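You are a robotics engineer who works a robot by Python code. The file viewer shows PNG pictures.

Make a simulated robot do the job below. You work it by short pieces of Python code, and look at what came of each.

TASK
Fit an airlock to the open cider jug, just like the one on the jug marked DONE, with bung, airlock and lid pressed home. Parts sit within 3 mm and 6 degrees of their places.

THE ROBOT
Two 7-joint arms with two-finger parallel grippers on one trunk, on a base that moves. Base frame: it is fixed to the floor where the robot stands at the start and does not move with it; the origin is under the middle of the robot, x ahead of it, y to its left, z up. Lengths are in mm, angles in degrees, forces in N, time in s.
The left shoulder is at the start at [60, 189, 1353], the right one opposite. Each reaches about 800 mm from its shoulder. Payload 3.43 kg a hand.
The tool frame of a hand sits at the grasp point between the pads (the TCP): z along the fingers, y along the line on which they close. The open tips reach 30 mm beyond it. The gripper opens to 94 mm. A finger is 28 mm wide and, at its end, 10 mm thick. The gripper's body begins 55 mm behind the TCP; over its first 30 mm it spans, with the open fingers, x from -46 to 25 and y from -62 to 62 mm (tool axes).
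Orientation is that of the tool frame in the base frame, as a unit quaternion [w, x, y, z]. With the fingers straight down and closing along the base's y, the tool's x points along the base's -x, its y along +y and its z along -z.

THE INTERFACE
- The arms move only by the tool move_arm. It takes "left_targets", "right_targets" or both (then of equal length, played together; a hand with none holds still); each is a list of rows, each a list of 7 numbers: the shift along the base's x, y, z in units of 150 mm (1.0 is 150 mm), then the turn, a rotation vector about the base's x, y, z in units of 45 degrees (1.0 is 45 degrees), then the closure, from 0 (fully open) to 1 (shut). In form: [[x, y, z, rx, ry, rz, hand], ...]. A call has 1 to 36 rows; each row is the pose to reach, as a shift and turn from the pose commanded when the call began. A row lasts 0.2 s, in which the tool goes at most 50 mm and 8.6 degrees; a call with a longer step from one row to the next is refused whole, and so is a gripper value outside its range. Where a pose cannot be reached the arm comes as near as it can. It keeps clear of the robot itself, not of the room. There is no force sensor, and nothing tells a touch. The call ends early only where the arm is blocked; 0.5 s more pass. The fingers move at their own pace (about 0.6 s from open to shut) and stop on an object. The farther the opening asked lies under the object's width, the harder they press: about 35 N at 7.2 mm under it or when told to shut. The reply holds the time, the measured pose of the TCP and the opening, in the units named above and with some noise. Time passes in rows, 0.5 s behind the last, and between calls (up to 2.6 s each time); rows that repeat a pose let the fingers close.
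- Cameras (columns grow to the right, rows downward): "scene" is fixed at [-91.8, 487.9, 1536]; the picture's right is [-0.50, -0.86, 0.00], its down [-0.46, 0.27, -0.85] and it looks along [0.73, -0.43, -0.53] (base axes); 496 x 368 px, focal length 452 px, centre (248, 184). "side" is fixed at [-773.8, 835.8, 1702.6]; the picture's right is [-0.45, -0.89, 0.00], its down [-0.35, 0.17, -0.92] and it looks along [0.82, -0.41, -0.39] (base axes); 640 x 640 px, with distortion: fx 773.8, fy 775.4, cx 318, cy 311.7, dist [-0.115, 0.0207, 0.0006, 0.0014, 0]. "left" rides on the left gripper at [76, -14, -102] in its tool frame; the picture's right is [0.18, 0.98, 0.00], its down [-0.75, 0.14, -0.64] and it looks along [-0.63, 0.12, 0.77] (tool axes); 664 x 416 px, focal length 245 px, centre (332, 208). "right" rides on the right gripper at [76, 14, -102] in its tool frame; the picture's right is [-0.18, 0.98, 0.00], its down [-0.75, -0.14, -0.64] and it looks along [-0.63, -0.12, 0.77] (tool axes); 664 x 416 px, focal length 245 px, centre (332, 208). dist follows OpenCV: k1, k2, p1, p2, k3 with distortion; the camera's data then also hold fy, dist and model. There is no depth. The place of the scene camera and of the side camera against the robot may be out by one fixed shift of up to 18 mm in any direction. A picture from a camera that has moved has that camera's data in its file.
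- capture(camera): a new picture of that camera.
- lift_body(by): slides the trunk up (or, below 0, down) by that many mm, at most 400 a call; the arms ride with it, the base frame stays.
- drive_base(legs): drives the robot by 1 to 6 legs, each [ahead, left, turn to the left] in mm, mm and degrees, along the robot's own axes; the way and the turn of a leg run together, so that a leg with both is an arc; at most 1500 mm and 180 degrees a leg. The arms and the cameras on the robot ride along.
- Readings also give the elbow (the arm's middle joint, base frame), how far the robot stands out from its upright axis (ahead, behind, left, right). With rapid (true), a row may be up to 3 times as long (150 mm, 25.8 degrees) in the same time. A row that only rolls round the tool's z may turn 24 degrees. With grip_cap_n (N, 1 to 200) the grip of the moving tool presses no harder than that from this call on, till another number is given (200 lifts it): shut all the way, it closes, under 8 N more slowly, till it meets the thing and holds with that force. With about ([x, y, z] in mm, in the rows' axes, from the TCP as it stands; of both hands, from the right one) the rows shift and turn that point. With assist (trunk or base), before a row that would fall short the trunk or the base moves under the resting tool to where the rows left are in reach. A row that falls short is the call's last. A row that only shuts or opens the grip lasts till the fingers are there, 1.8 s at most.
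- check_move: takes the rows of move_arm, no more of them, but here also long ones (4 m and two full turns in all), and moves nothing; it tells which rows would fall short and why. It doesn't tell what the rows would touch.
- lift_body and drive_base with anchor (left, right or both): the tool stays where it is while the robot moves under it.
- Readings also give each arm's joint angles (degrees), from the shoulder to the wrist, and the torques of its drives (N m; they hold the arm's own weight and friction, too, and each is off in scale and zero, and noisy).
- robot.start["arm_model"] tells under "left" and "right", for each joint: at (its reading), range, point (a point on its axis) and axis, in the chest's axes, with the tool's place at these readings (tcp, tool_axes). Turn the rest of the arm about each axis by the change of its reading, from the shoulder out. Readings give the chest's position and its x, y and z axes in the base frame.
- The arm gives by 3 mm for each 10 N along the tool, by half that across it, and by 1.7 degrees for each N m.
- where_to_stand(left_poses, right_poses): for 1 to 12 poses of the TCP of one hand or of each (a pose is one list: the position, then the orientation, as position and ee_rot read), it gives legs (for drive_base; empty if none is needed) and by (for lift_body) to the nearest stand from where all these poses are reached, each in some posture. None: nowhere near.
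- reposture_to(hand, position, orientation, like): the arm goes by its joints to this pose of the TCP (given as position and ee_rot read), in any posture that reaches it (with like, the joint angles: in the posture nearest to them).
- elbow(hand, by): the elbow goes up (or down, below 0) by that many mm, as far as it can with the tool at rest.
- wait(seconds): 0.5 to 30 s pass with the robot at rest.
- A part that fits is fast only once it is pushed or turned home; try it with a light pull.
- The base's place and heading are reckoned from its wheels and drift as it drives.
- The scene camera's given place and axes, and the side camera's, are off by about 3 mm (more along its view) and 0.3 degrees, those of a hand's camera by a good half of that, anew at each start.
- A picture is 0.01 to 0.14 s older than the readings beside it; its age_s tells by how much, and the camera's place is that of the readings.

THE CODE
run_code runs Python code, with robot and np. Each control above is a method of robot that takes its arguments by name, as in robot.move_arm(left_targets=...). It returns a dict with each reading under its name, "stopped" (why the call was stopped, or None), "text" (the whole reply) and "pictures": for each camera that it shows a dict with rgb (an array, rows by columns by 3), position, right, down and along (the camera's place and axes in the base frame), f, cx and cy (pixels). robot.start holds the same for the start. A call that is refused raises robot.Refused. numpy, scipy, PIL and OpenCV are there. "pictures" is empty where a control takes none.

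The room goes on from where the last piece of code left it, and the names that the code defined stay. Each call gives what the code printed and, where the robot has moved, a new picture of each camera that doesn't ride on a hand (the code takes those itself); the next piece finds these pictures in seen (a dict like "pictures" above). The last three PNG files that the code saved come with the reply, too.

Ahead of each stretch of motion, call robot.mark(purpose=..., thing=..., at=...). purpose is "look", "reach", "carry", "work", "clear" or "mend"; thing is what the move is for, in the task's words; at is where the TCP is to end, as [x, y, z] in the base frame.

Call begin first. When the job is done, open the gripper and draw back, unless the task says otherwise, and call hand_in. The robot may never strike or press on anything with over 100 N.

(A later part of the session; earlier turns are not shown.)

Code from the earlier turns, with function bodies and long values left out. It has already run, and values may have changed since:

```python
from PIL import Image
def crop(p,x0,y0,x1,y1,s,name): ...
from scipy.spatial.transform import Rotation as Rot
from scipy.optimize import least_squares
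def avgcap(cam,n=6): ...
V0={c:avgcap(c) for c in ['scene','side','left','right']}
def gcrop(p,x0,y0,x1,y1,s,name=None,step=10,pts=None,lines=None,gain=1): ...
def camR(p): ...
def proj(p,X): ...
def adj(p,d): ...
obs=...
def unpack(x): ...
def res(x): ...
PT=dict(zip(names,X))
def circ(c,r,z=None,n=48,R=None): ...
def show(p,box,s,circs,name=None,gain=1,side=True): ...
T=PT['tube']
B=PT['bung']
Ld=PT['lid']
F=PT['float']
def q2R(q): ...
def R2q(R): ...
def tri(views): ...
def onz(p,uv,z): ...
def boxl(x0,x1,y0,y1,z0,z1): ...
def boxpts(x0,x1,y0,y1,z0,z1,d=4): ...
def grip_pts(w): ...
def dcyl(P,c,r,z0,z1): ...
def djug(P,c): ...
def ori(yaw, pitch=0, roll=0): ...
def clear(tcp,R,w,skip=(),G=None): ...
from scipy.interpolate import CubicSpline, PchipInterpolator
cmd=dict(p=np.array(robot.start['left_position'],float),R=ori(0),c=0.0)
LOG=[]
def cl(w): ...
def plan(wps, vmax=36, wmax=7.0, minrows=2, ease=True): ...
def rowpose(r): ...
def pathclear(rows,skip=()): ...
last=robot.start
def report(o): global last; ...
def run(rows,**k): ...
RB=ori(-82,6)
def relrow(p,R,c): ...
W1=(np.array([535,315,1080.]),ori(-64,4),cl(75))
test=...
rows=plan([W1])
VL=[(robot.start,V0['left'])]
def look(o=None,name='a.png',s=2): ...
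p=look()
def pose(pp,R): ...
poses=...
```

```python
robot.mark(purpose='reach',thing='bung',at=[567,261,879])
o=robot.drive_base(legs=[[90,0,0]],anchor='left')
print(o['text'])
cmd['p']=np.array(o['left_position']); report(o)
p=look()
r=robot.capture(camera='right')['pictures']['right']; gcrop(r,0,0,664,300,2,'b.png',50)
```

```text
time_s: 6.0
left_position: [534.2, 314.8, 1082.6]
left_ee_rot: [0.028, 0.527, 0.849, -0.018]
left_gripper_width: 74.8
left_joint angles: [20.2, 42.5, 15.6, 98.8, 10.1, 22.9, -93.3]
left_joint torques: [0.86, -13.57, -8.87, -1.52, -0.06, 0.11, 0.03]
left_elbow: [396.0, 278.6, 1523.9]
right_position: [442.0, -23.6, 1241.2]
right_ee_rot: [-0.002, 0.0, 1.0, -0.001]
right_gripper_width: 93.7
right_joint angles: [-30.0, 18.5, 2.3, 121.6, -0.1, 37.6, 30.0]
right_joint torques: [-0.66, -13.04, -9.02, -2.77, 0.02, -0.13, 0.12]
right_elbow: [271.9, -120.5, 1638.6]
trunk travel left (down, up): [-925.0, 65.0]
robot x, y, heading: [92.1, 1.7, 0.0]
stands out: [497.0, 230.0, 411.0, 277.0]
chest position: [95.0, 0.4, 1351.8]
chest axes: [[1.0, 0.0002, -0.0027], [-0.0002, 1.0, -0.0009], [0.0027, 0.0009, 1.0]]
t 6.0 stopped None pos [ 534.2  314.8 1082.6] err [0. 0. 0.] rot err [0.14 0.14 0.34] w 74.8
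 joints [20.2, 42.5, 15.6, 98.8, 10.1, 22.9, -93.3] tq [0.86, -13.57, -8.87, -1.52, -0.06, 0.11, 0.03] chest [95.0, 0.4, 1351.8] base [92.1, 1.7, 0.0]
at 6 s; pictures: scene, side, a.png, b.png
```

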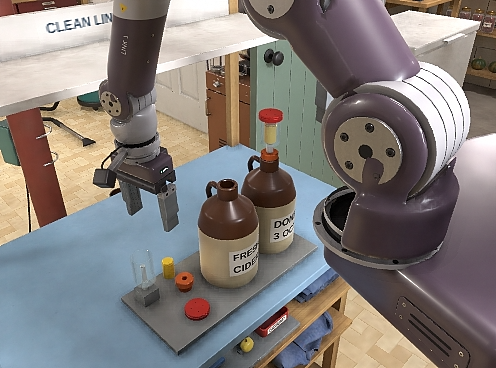

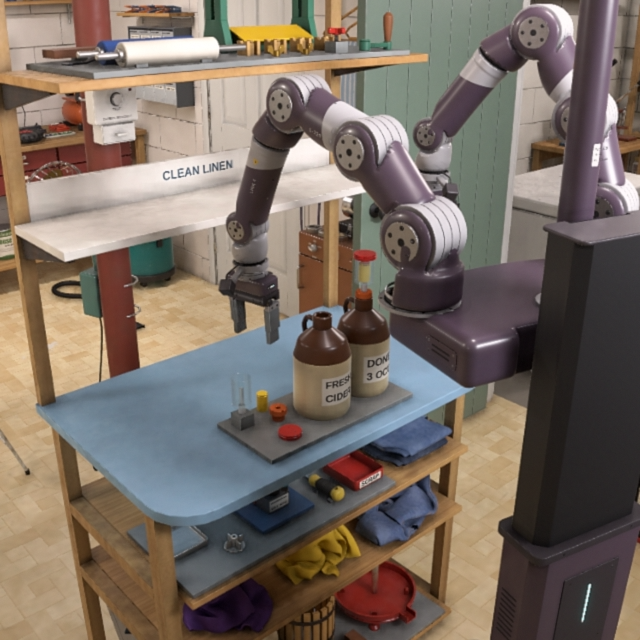

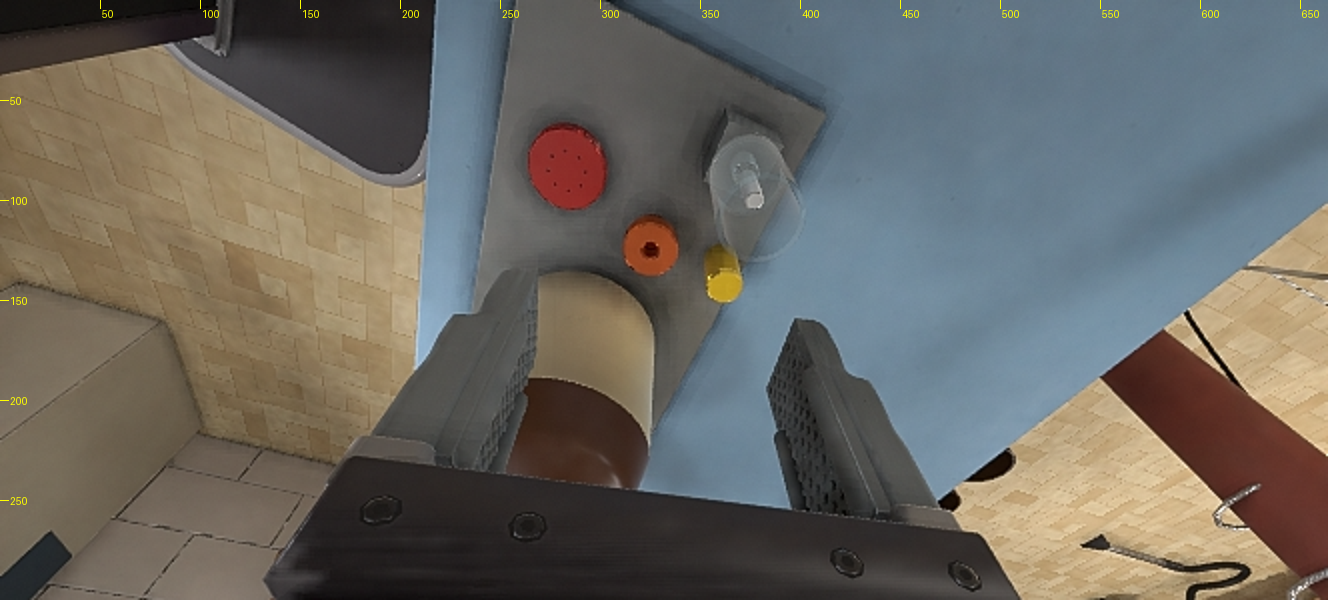

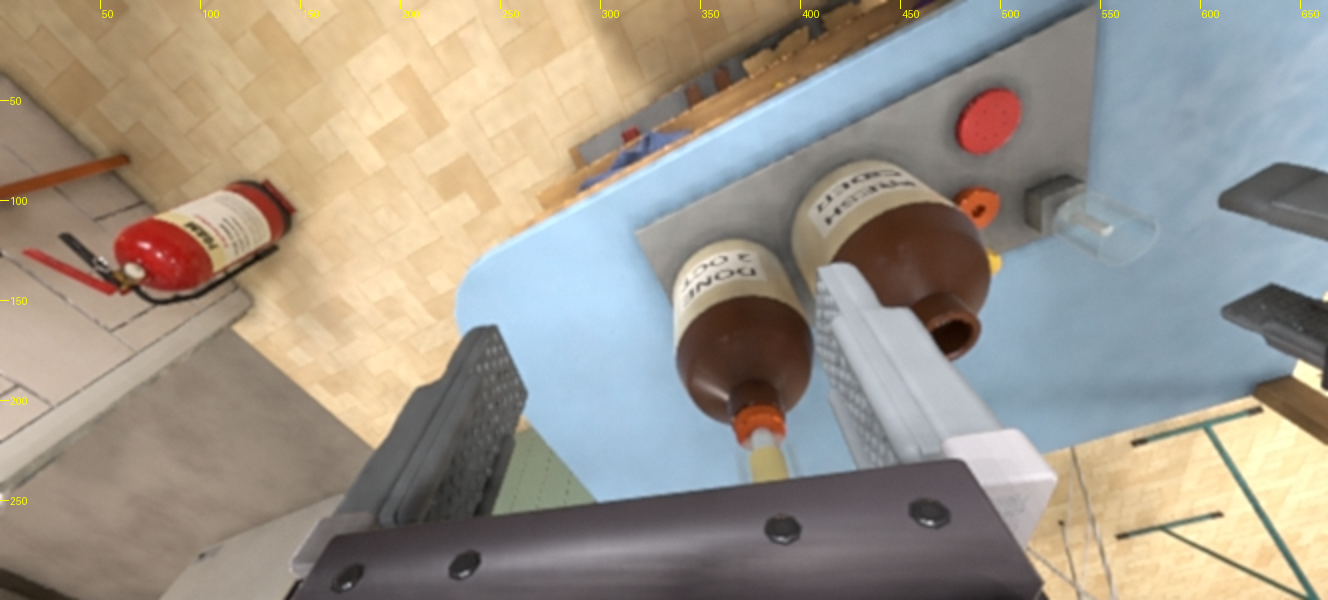

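```python
VR=[(robot.start,V0['right']),(last,r)]
def tcp_for(tip,R): return np.array(tip,float)-30*R[:,2]
hx=ori(-82)[:,0]
tipB=np.r_[B[:2],0]+1.5*hx
rows=plan([(tcp_for(tipB+[-3,6,1000],RB),ori(-79,5.5),cl(58)),(tcp_for(tipB+[0,0,915],RB),RB,cl(48))],vmax=30)
print(len(rows),pathclear(rows))
o=run(rows)
p=look()
cs=[circ(B,19,860.3,24),circ(B,5,860.3,10),circ(Ld,25,842,24),circ(F,12,873.8,16),circ(T,21,945,24)]
gcrop(p,180,0,480,200,4,'b.png',20,pts=np.vstack([proj(p,c) for c in cs]))
```

```text
7 [((21.9, 'body', 'jug'), [566.0, 262.0, 945.0]), ((26.2, 'body', 'jug'), [566.0, 262.0, 955.0])]
t 7.9 stopped None pos [565.8 261.7 947.5] err [-0.32 -0.13  2.66] rot err [-0.1   0.03  0.52] w 48.3
 joints [12.9, 65.6, 18.6, 78.3, 19.2, 18.9, -112.7] tq [1.36, -15.72, -8.17, -1.02, 0.11, -0.05, -0.03] chest [93.4, 0.6, 1352.6] base [91.9, 1.7, 0.0]
at 8 s; pictures: scene, side, a.png, b.png
```

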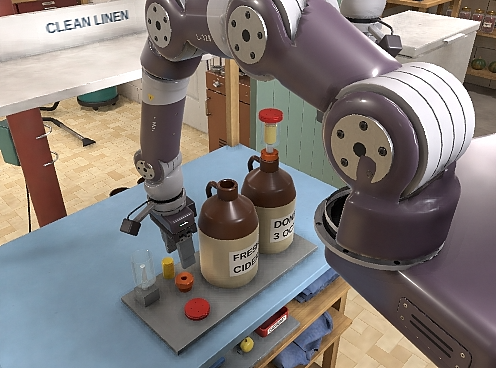

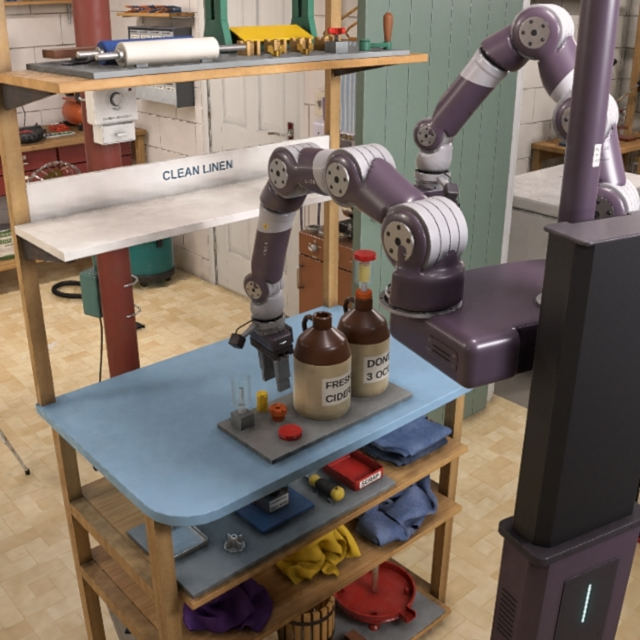

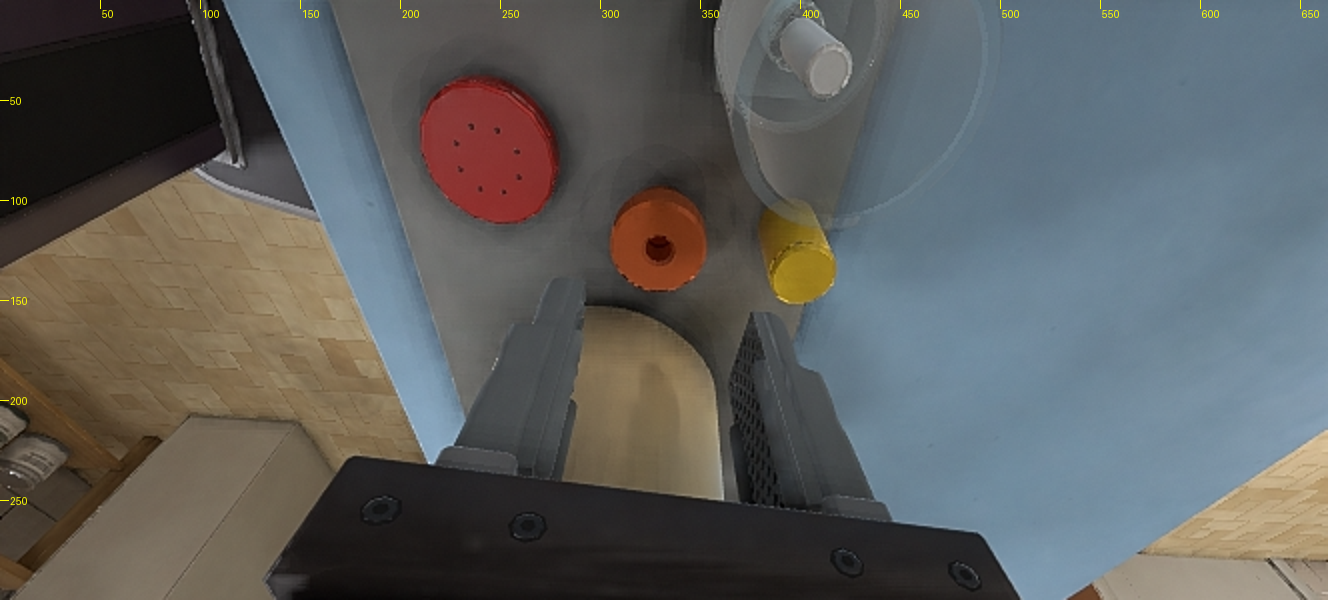

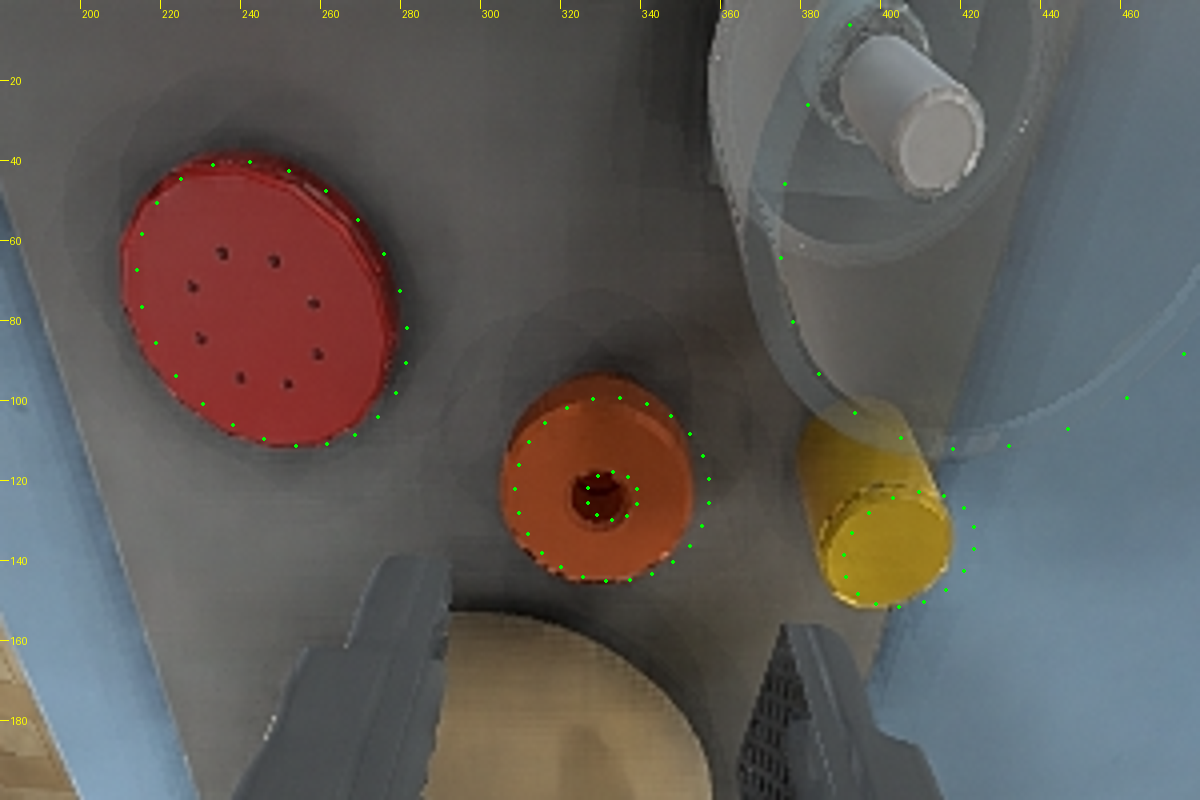

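```python
def toolcam(o,p):
    R=q2R(o['left_ee_rot']); t=np.array(o['left_position']); q=dict(p)
    q['position']=R.T@(p['position']-t)
    for k in['right','down','along']: q[k]=R.T@p[k]
    return q
for o_,p_ in VL:
    q=toolcam(o_,p_); print(q['position'],q['right']*100,q['down']*100,q['along']*100,o_['left_gripper_width'])
ims=[]
for o_,p_ in [VL[0],VL[2],VL[3]]:
    q=toolcam(o_,p_); w=o_['left_gripper_width']
    bx=boxl(-14,14,w/2,w/2+10,5,30)+boxl(-14,14,-w/2-10,-w/2,5,30)
    ims.append(gcrop(p_,220,120,450,215,6,None,10,lines=[proj(q,b) for b in bx],gain=1.5))
im=Image.new('RGB',(ims[0].width,3*ims[0].height))
for i,a in enumerate(ims): im.paste(a,(0,i*a.height))
im.save('a.png')
gcrop(VL[3][1],200,30,430,160,6,'b.png',10,gain=1.5)
gcrop(VR[1][1],440,0,590,190,7,'c.png',10)
```

```text
[  75.77  -14.56 -104.07] [18.49 98.27  0.  ] [-75.48  14.2  -64.05] [-62.94  11.83  76.8 ] 94.3
[  76.29  -12.73 -102.39] [18.24 98.31 -0.02] [-75.22  13.95 -64.39] [-63.31  11.77  76.51] 74.8
[  75.64  -12.68 -103.05] [18.16 98.34  0.01] [-75.29  13.9  -64.33] [-63.26  11.67  76.57] 74.8
[  76.2   -13.7  -101.85] [18.19 98.33  0.03] [-75.35  13.96 -64.26] [-63.18  11.66  76.63] 48.3
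at 8 s; pictures: a.png, b.png, c.png
```

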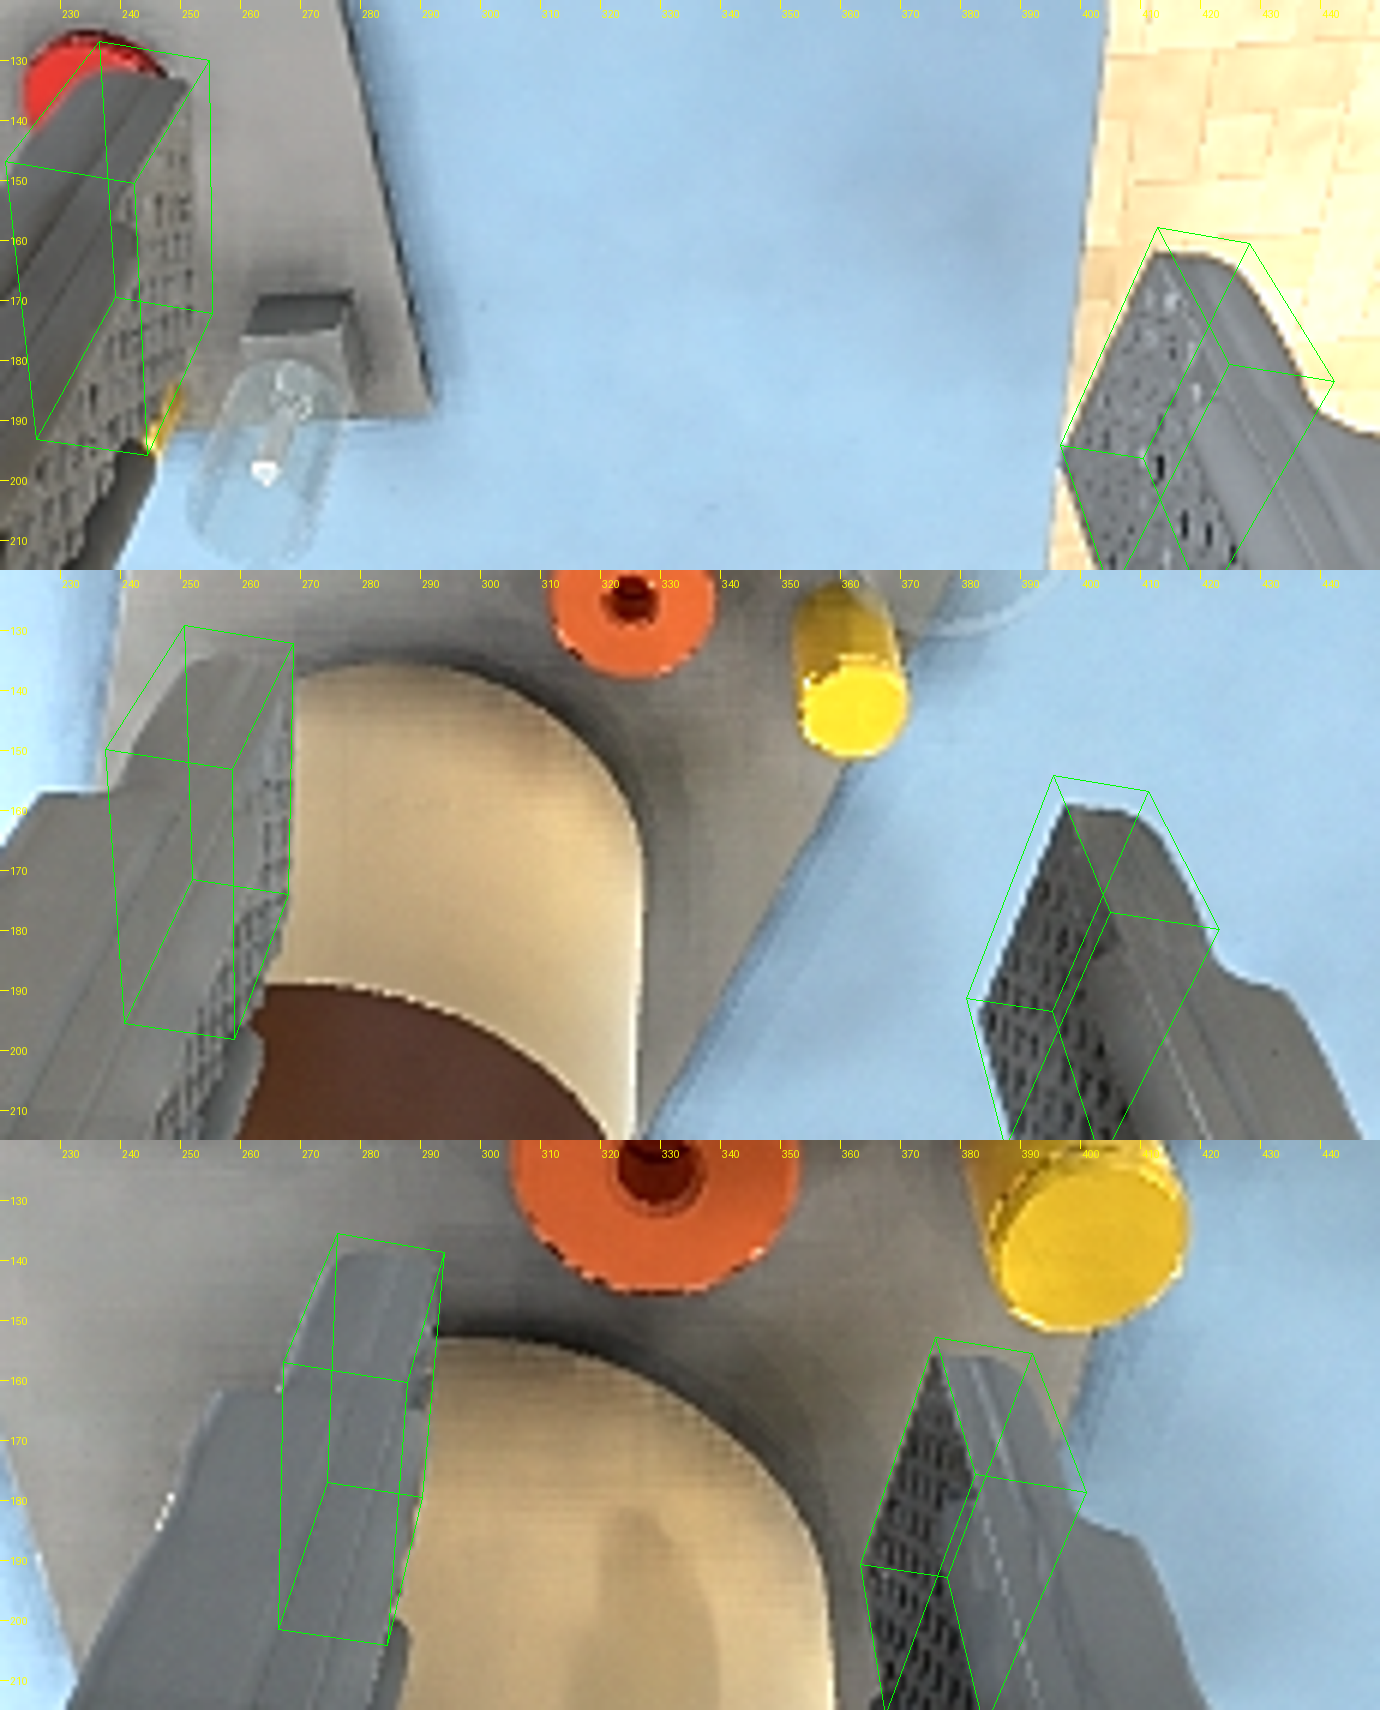

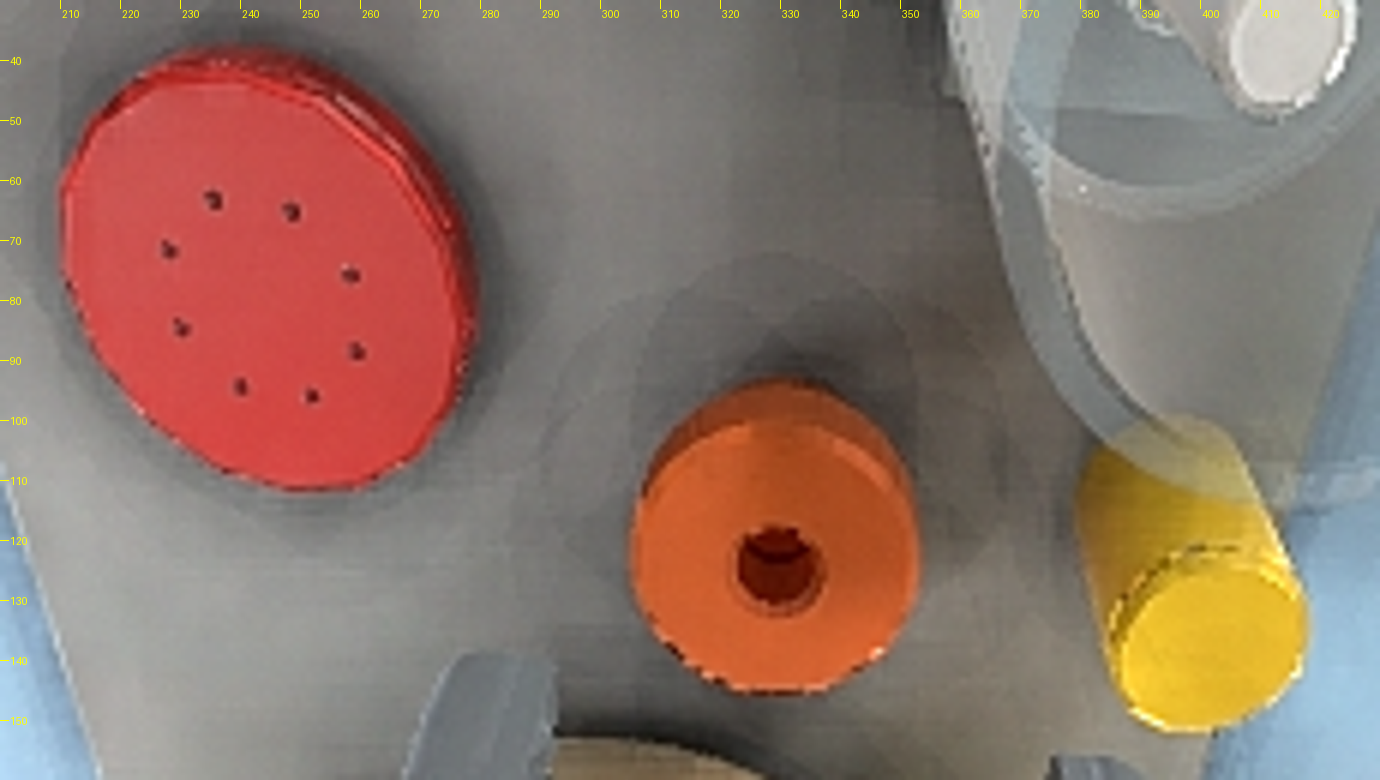

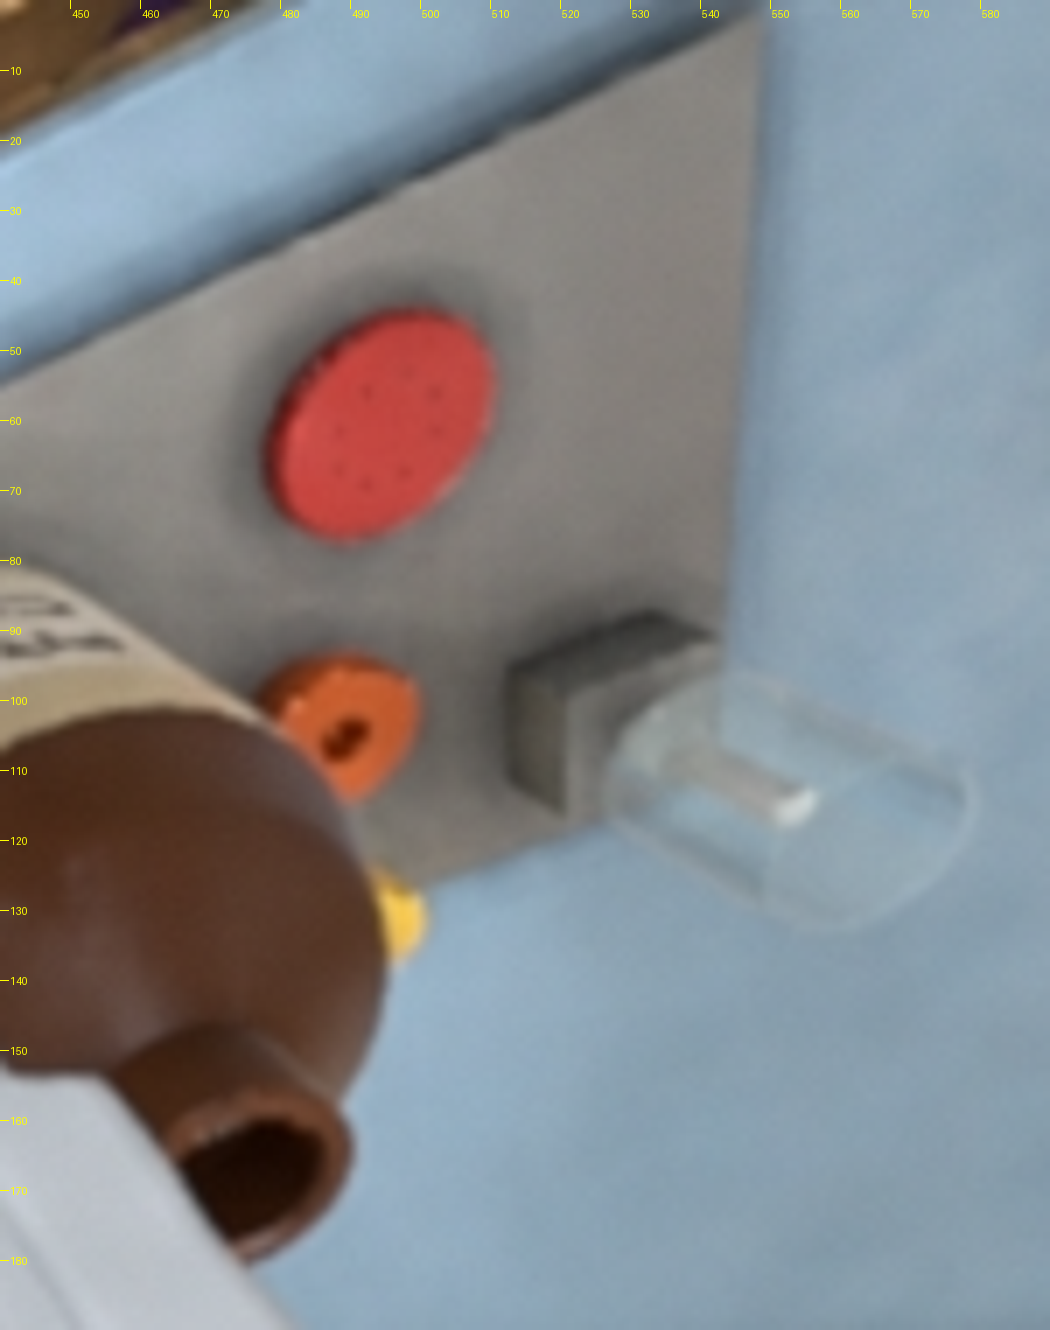

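```python
from scipy.ndimage import map_coordinates
from scipy.spatial import ConvexHull
ca,sa=np.cos(np.radians(10.5)),np.sin(np.radians(10.5)); c4,s4=np.cos(np.radians(40)),np.sin(np.radians(40))
TC=dict(position=np.array([75.9,-14.,-102.2]),right=np.array([sa,ca,0]),down=np.array([-c4*ca,c4*sa,-s4]),along=np.array([-s4*ca,s4*sa,c4]),f=245.1,cx=332.,cy=208.)
def toolpose(p):
    R=camR(p).T@camR(TC); U,_,Vt=np.linalg.svd(R); R=U@Vt
    return p['position']-R@TC['position'],R
def lcam(p,he):
    t,R=toolpose(p); q=adj(TC,he); q['position']=t+R@q['position']
    for k in['right','down','along']: q[k]=R@q[k]
    q['rgb']=p['rgb']; return q
for o_,p_ in VL:
    t,R=toolpose(p_); print(t,o_['left_position'],np.degrees(Rot.from_matrix(R@q2R(o_['left_ee_rot']).T).as_rotvec()))
r2=robot.capture(camera='right')['pictures']['right']; print(VR[1][1]['position'],r2['position'],VR[1][0]['right_position'],last['right_position'])
def chroma(rgb):
    a=rgb.astype(float); return a[...,0]-a[...,2]
def chroman(rgb):
    a=rgb.astype(float); return 100*(a[...,0]-a[...,2])/(a.sum(-1)+60)
def hullpts(cam,circs,n=40):
    uv=proj(cam,np.vstack(circs)); h=uv[ConvexHull(uv).vertices]; h=np.vstack([h,h[:1]])
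    s=np.r_[0,np.cumsum(np.linalg.norm(np.diff(h,axis=0),axis=1))]; t=(np.arange(n)+.5)/n*s[-1]
    f=lambda t: np.c_[np.interp(t%s[-1],s,h[:,0]),np.interp(t%s[-1],s,h[:,1])]
    P=f(t); d=f(t+.7)-f(t-.7); N=np.c_[d[:,1],-d[:,0]]; N/=np.linalg.norm(N,axis=1)[:,None]
    return P,N
def edges(img,P,N,rng=4,minstep=10,sign=1):
    out=[]; ts=np.arange(-rng-2,rng+2.01,.1)
    for p_,n_ in zip(P,N):
        tg=np.array([-n_[1],n_[0]]); v=0
        for k in(-.7,0,.7):
            Q=p_+ts[:,None]*n_+k*tg; v=v+map_coordinates(img,[Q[:,1]-.5,Q[:,0]-.5],order=1,mode='nearest')/3
        v=v*sign
        g=v[:-20]-v[20:]; i=np.argmax(g)+10
        if g.max()<minstep or i<20 or i>len(ts)-21: continue
        hi,lo=v[i-18],v[i+18]; mid=(hi+lo)/2
        seg=v[i-18:i+19]; j=np.where((seg[:-1]>=mid)&(seg[1:]<mid))[0]
        if not len(j): continue
        j=j[np.argmin(abs(j-18))]; t=ts[i-18+j]+.1*(seg[j]-mid)/(seg[j]-seg[j+1])
        out.append(p_+t*n_)
    return np.array(out).reshape(-1,2)
def hulldist(cam,circs,E):
    uv=proj(cam,np.vstack(circs)); eq=ConvexHull(uv).equations
    return (E@eq[:,:2].T+eq[:,2]).max(1)
def cyl(x,y,zt,r,h): return [circ([x,y,zt],r),circ([x,y,zt-h],r)]
fobs=[(94.3,1,1,(412.3,162.0)),(74.8,1,1,(397.3,159.0)),(48.3,1,1,(375.8,155.7)),(94.3,1,-1,(397,195)),(74.8,1,-1,(383,194)),(48.3,1,-1,(363.7,192.5)),(94.3,-1,1,(251.2,133.5)),(74.8,-1,1,(268.7,135.7)),(48.3,-1,1,(292.3,140.0))]
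def fres(he,a,e):
    q=adj(TC,he); return np.concatenate([proj(q,[sx*a,sy*(w/2+e),30])[0]-uv for w,sy,sx,uv in fobs])
s=least_squares(lambda x:np.r_[fres(x[:6],x[6],x[7])/.7,x[:3]/1.7,x[3:6]/.18,(x[6]-13)/1.5,x[7]/.5],np.r_[np.zeros(6),13,0]); print(s.x,s.fun[:18]*.7)
```

```text
[ 327.28  428.28 1217.14] [327.5, 428.7, 1215.5] [-0.04  0.17  0.15]
[ 533.48  315.93 1083.79] [532.4, 315.1, 1083.5] [-0.06 -0.06  0.02]
[ 535.46  315.12 1083.52] [534.2, 314.8, 1082.6] [-0.03 -0.02 -0.04]
[565.99 262.01 947.09] [565.8, 261.7, 947.5] [ 0.01  0.02 -0.02]
[ 365.6   -8.6 1341.8] [ 365.3   -9.2 1341.8] [442.0, -23.6, 1241.2] [440.2, -23.1, 1240.7]
[ 0.61  0.48  1.02  0.04  0.03 -0.13 13.37  0.44] [ 0.22 -0.54 -0.18 -0.21 -0.01 -0.62 -0.08  1.25 -0.01  0.09  0.06 -1.39 -0.17 -0.11  0.08  0.78  0.14  0.59]
at 8 s; pictures: none, as the robot has not moved
```

```python
HE=s.x[:6].copy()
views={'scene':V0['scene'],'side':V0['side'],'L0':VL[0][1],'L1':VL[1][1],'L2':VL[2][1],'L3':VL[3][1],'R0':VR[0][1],'R1':VR[1][1]}
pre={'L0','L1','R0'}
pobs={k:{ {'left':'L0','right':'R0'}.get(c,c):uv for c,uv in v.items()} for k,v in obs.items() if k!='blk'}
pobs['tube'].update(L1=(379.6,101.8),L3=(415.2,35.3),R1=(553.3,114.9))
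pobs['bung'].update(L1=(327.3,126.4),L3=(329.6,124.9),R1=(489.3,105.3))
pobs['lid'].update(L1=(285.6,87.1),L3=(244.3,80.5),R1=(495.3,61.3))
pobs['float'].update(L1=(364.1,143.9),L3=(401.7,137.3))
pobs['mouth'].update(R1=(475.6,168.8))
pobs['B'].update(L1=(414.2,59.5))
pobs['A'].update(R1=(548.3,1.8))
par=dict(he=HE.copy(),hr=np.zeros(6),sh=np.array([-7.,2,-7]),c_scene=np.zeros(6),c_side=np.zeros(6),drv=np.zeros(3),fin=np.array([13.3,.3]),
  d_bung=np.array([19.,13]),d_lid=np.array([25.,11]),d_float=np.array([12.,43]))
for k in pobs: par['X'+k]=PT[k].copy()
for v in views:
    if v[0] in 'LR': par['n'+v]=np.zeros(6)
def getcam(v,par):
    p=views[v]
    if v in('scene','side'): d=par['c_'+v].copy(); d[:3]+=par['sh']; return adj(p,d)
    q=lcam(p,par['he']) if v[0]=='L' else adj(p,par['hr'])
    q=adj(q,par['n'+v])
    if v in pre:
        d=par['drv']; Rz=Rot.from_euler('z',d[2],degrees=True).as_matrix()
        q['position']=Rz@q['position']+[d[0],d[1],0]
        for k in['right','down','along']: q[k]=Rz@q[k]
    return q
SIL={}
def model(k,par): return cyl(*par['X'+k],*par['d_'+k])
extra=[]
def resid(par):
    C={v:getcam(v,par) for v in views}
    r=[fres(par['he'],*par['fin'])/.7,par['he'][:3]/1.7,par['he'][3:]/.18,(par['fin']-[13,0])/[1.5,.5],par['hr'][:3]/1.7,par['hr'][3:]/.18,par['sh']/10,par['drv']/[3,3,.3]]
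    for c in('scene','side'): r+=[par['c_'+c][:3]/3,par['c_'+c][3:]/.25]
    for v in views:
        if v[0] in 'LR': r+=[par['n'+v][:3]/.5,par['n'+v][3:]/.06]
    for k,ob in pobs.items():
        for v,uv in ob.items(): r.append((proj(C[v],par['X'+k])[0]-uv)/.5)
    r.append([(par['XA'][2]-par['XB'][2])/.5,(par['XA'][2]-par['XC'][2])/.5])
    for (k,v),E in SIL.items(): r.append(hulldist(C[v],model(k,par),E)/.8)
    for f in extra: r.append(f(par,C))
    return np.concatenate(r)
def solve(keys=None):
    keys=keys or list(par); sz=np.cumsum([0]+[len(par[k]) for k in keys])
    def un(x):
        q=dict(par); q.update({k:x[sz[i]:sz[i+1]] for i,k in enumerate(keys)}); return q
    s=least_squares(lambda x:resid(un(x)),np.concatenate([par[k] for k in keys]),loss='soft_l1',f_scale=1.5,max_nfev=25)
    par.update(un(s.x)); return s
s=solve()
for it in range(2):
    for k,vs in dict(bung=['L1','L2','L3'],lid=['L1','L2','L3','R0','R1','scene','side'],float=['L1','L2','L3','scene','side']).items():
        for v in vs:
            c=getcam(v,par); Pp,N=hullpts(c,model(k,par),32 if v[0]=='L' else 16)
            SIL[k,v]=edges(chroma(views[v]['rgb']),Pp,N,2.5)
    s=solve()
print(s.cost)
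for k,v in par.items(): print(k,v)
for k,ob in pobs.items(): print(k,{v:(proj(getcam(v,par),par['X'+k])[0]-uv).round(1).tolist() for v,uv in ob.items()})
c=getcam('L3',par)
gcrop(views['L3'],200,20,430,160,6,'a.png',10,gain=1.5,pts=np.vstack([proj(c,np.vstack(model(k,par))) for k in('bung','lid','float')]))
```

```text
63.24106988876803
he [ 0.47  0.45  0.87  0.03  0.1  -0.13]
hr [-0.09 -0.17  0.23  0.04 -0.01 -0.  ]
sh [-7.06  1.34 -7.95]
c_scene [-1.73  0.75  0.01  0.13  0.25 -0.  ]
c_side [ 1.07 -0.63 -0.64 -0.15 -0.02 -0.03]
drv [-1.98  0.24 -0.07]
fin [13.34  0.46]
d_bung [ 6.8  -1.24]
d_lid [24.53 65.2 ]
d_float [-12.25  20.78]
XA [426.43 331.85 828.37]
XB [608.52 380.94 828.33]
XC [535.53 -71.13 828.38]
Xtube [577.13 334.65 919.47]
Xbung [565.   256.66 859.72]
Xlid [494.93 260.2  842.11]
Xfloat [617.6  271.51 872.61]
Xmouth [ 567.61  148.99 1054.94]
Xdbung [ 619.3    17.58 1068.66]
Xdlid [ 619.03   17.76 1158.17]
nL0 [ 0.02  0.05  0.04 -0.   -0.    0.01]
nL1 [-0.1  -0.04 -0.    0.    0.   -0.02]
nL2 [-0.17 -0.01 -0.04  0.    0.01 -0.02]
nL3 [ 0.29  0.02 -0.01  0.   -0.01  0.04]
nR0 [ 0.03  0.    0.06  0.   -0.    0.  ]
nR1 [-0.04 -0.02 -0.04 -0.    0.   -0.  ]
A {'scene': [0.0, 0.2], 'side': [-0.1, 0.1], 'L0': [-0.4, 0.2], 'R0': [0.2, -0.4], 'R1': [-0.0, 0.3]}
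B {'scene': [0.2, 0.2], 'side': [0.4, -0.5], 'L0': [0.2, -0.5], 'L1': [0.4, 0.0]}
C {'scene': [0.0, 0.5], 'side': [0.1, -0.2], 'L0': [0.0, 0.0], 'R0': [0.0, 0.2]}
tube {'scene': [0.1, 0.0], 'side': [-0.0, 0.7], 'L0': [0.4, 0.3], 'R0': [0.0, 0.3], 'L1': [-0.0, -0.0], 'L3': [-0.1, 0.1], 'R1': [0.2, 0.1]}
bung {'scene': [-0.2, 0.2], 'side': [-0.1, -0.1], 'R0': [-0.2, 0.3], 'L1': [0.1, -0.1], 'L3': [-0.1, 0.0], 'R1': [-0.0, 0.0]}
lid {'scene': [0.2, -0.1], 'side': [-0.1, 0.1], 'R0': [0.1, 0.3], 'L1': [0.1, -0.1], 'L3': [-0.1, -0.1], 'R1': [-0.1, 0.1]}
float {'scene': [0.0, 0.4], 'side': [-0.1, 0.4], 'R0': [-0.2, -0.8], 'L1': [0.0, 0.3], 'L3': [-0.1, 0.6]}
mouth {'scene': [-0.1, -0.3], 'side': [-0.1, -0.0], 'L0': [0.0, -0.1], 'R1': [-0.1, -0.2]}
dbung {'scene': [-0.1, -0.1], 'side': [-0.0, 0.3], 'L0': [-0.1, 0.1]}
dlid {'scene': [0.1, -0.0], 'side': [-0.1, 0.0]}
at 8 s; pictures: a.png
```

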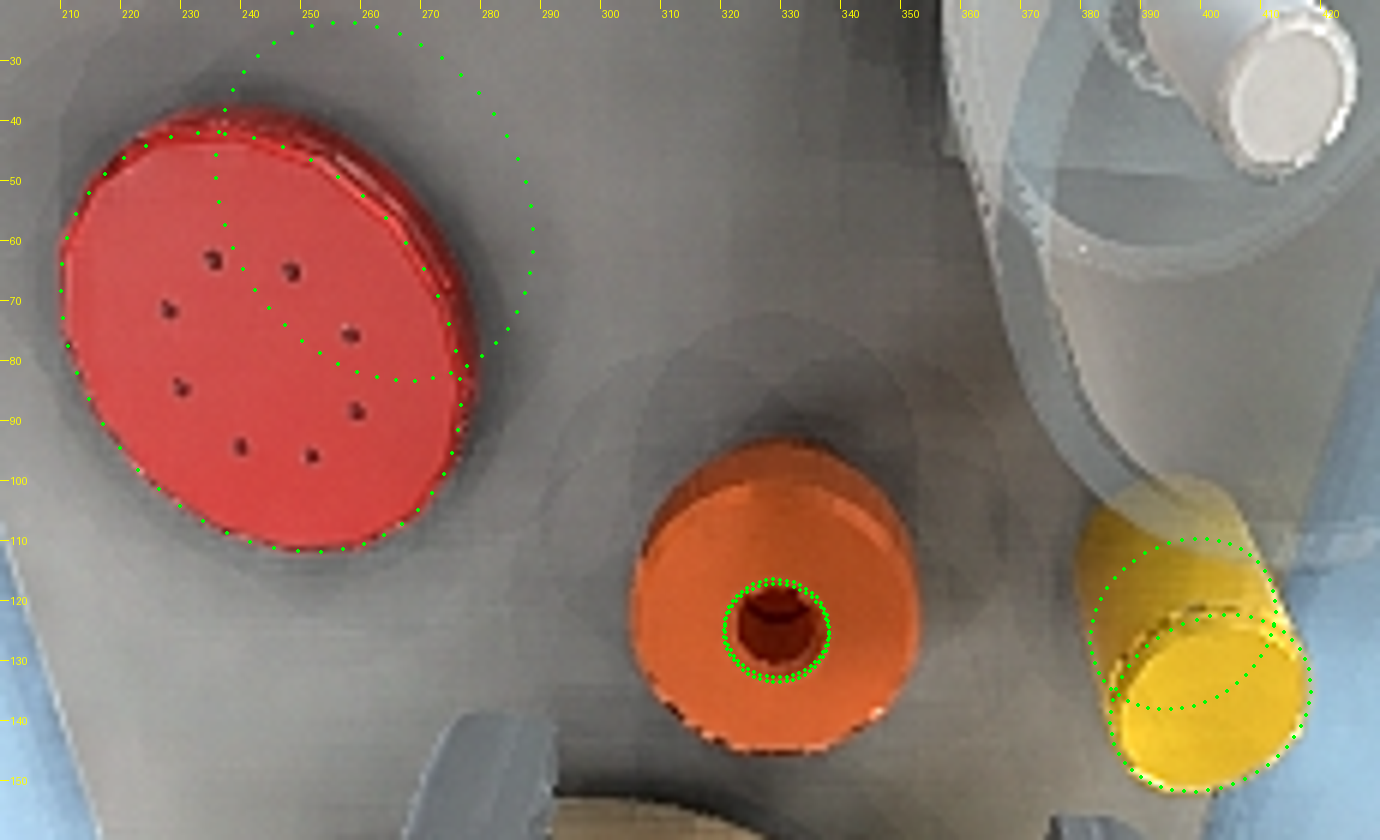

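```python
par.update(d_bung=np.array([18.7,13]),d_lid=np.array([24.7,11]),d_float=np.array([12.,43]))
extra.append(lambda par,C: np.r_[(par['d_bung']-[18.7,13])/3,(par['d_lid']-[24.7,11])/3,(par['d_float']-[12,43])/3])
for it in range(2):
    for k,vs in dict(bung=['L1','L2','L3'],lid=['L1','L2','L3','R0','R1','scene','side'],float=['L1','L2','L3','scene','side']).items():
        for v in vs:
            c=getcam(v,par); Pp,N=hullpts(c,model(k,par),32 if v[0]=='L' else 16)
            SIL[k,v]=edges(chroma(views[v]['rgb']),Pp,N,2.5)
    s=solve()
print(s.cost)
for k,v in par.items(): print(k,v)
c=getcam('L3',par); T=par['Xtube']
gcrop(views['L3'],200,0,510,160,5,'a.png',10,gain=1.5,pts=np.vstack([proj(c,np.vstack(model(k,par))) for k in('bung','lid','float')]+[proj(c,circ(T,21,944)),proj(c,circ(T,21,880)),proj(c,circ(T,5,T[2],16))]))
c=getcam('L1',par)
gcrop(views['L1'],255,45,415,160,8,'b.png',10,gain=1.5,pts=np.vstack([proj(c,np.vstack(model(k,par))) for k in('bung','lid','float')]+[proj(c,circ(T,21,944)),proj(c,circ(T,21,880)),proj(c,circ(T,5,T[2],16))]))
```

```text
60.24070419795604
he [ 0.26  0.48  0.95  0.05  0.15 -0.16]
hr [-0.33 -0.48  0.61  0.05 -0.02  0.01]
sh [-7.1   1.97 -8.21]
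c_scene [-1.86  0.66 -0.02  0.1   0.22 -0.03]
c_side [ 1.18 -0.48 -0.64 -0.15 -0.04 -0.06]
drv [-2.06  0.49 -0.1 ]
fin [13.31  0.43]
d_bung [18.56 12.19]
d_lid [24.81  7.54]
d_float [12.11 40.11]
XA [426.31 331.88 828.54]
XB [608.39 381.02 828.51]
XC [535.42 -71.22 828.52]
Xtube [577.09 334.45 919.74]
Xbung [564.88 256.64 860.09]
Xlid [495.08 260.65 842.14]
Xfloat [617.37 271.65 873.29]
Xmouth [ 567.68  148.99 1054.96]
Xdbung [ 619.78   17.19 1068.42]
Xdlid [ 619.86   17.15 1157.91]
nL0 [ 0.04  0.03  0.13 -0.01 -0.01  0.01]
nL1 [-0.08  0.02 -0.14  0.02  0.   -0.03]
nL2 [-0.2   0.11 -0.23  0.02  0.02 -0.  ]
nL3 [ 0.3  -0.11  0.21 -0.02 -0.02  0.02]
nR0 [-0.01 -0.03  0.07  0.    0.    0.01]
nR1 [-0.02 -0.01 -0.01  0.   -0.   -0.01]
at 8 s; pictures: a.png, b.png
```

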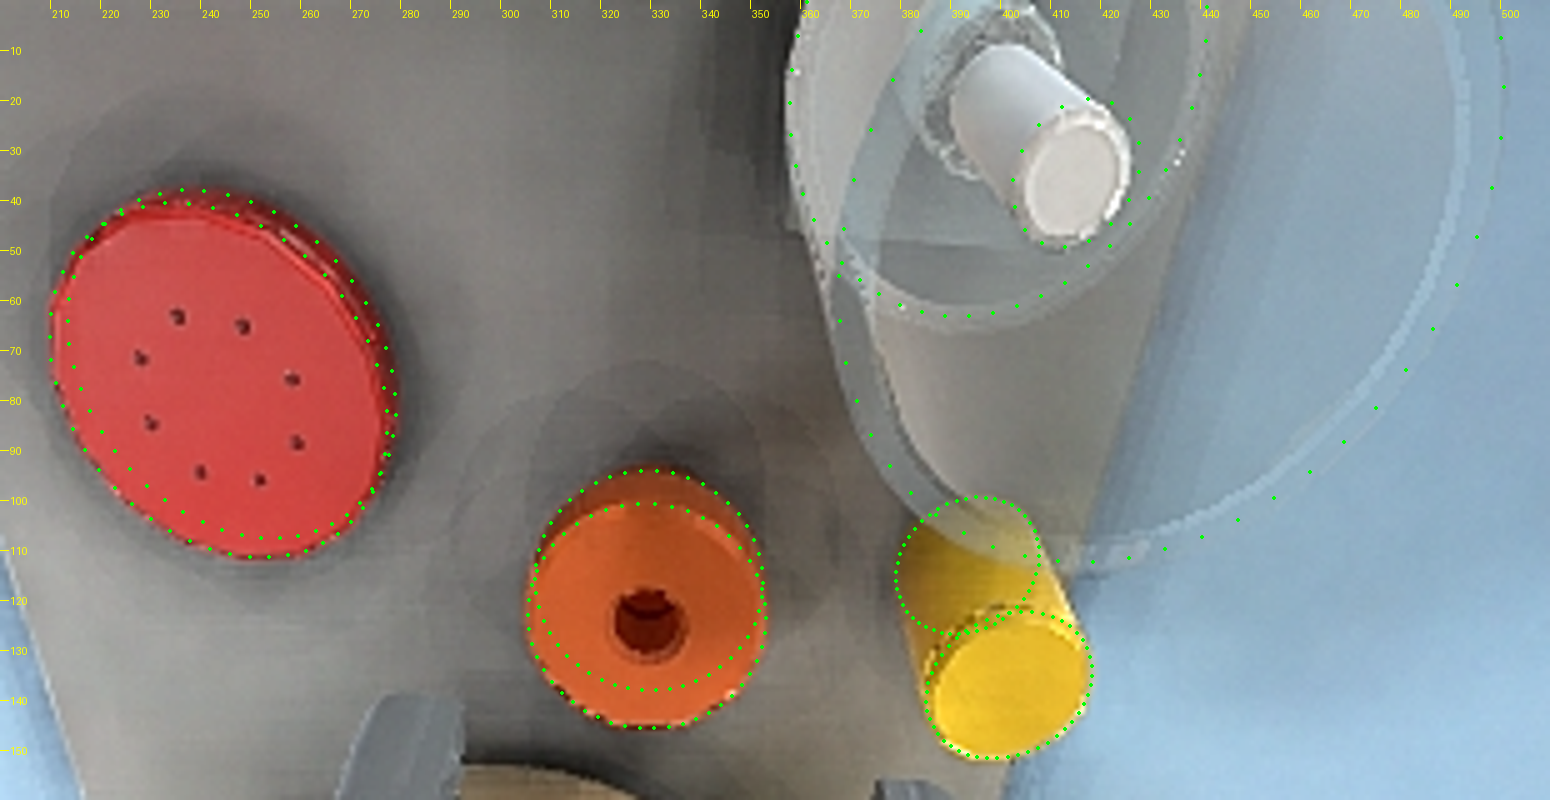

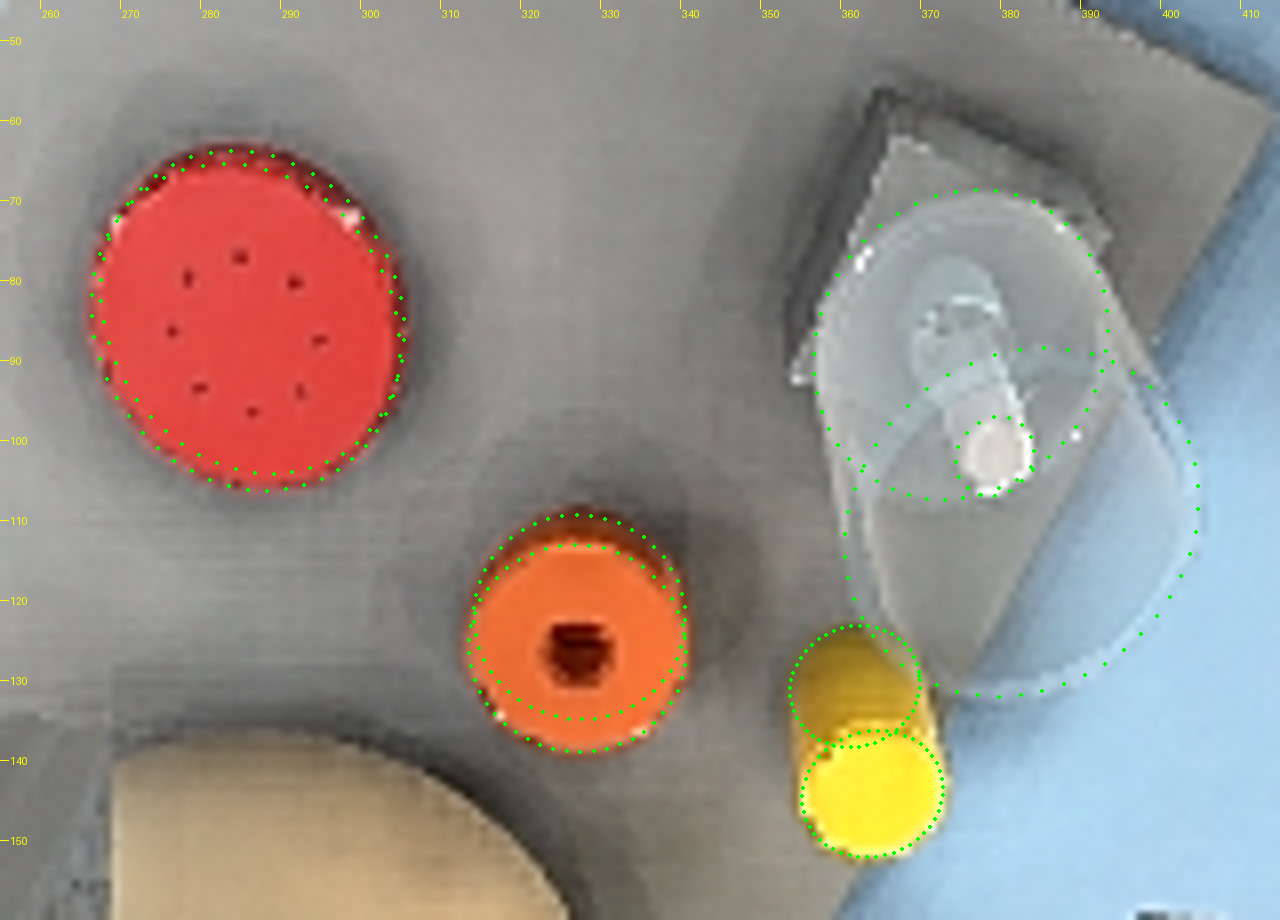

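```python
B=par['Xbung'].copy();F=par['Xfloat'].copy();Ld=par['Xlid'].copy();M=par['Xmouth'].copy();DB=par['Xdbung'].copy();T=par['Xtube'].copy()
def truepose():
    p=robot.capture(camera='left')['pictures']['left']; t,R=toolpose(p)
    return 0.7*t+0.3*np.array(last['left_position']),R
t,Rt=truepose(); off=t-cmd['p']; print('offset',off)
goal=tcp_for(np.r_[B[:2],850.3]+1.0*hx,RB)
print(goal,clear(goal,RB,48,('bung',))[:4])
rows=plan([(goal-off,RB,cl(48))],vmax=22)
rows+=[rows[-1][:6]+[cl(48)],rows[-1][:6]+[1.0]]
print(len(rows))
o=run(rows)
p=look(); print(toolpose(p)[0]-goal)
gcrop(p,230,90,450,260,5,'b.png',10,gain=1.4)
```

```text
offset [-0.19  0.09  2.38]
[564.31 260.74 880.14] [(2.8, 'fing', 'float'), (9.6, 'body', 'jug'), (11.4, 'fing', 'lid'), (17.6, 'body', 'cup')]
7
t 10.1 stopped None pos [565.3 260.3 877.8] err [ 0.8  -0.35  0.04] rot err [-0.11  0.19  0.35] w 36.9
 joints [12.7, 78.4, 17.9, 67.2, 19.8, 18.0, -113.2] tq [1.47, -15.93, -8.17, -0.93, 0.1, 0.18, -0.02] chest [93.5, 0.7, 1352.6] base [91.9, 1.7, 0.0]
[ 1.72  0.73 -1.74]
at 10 s; pictures: scene, side, a.png, b.png
```

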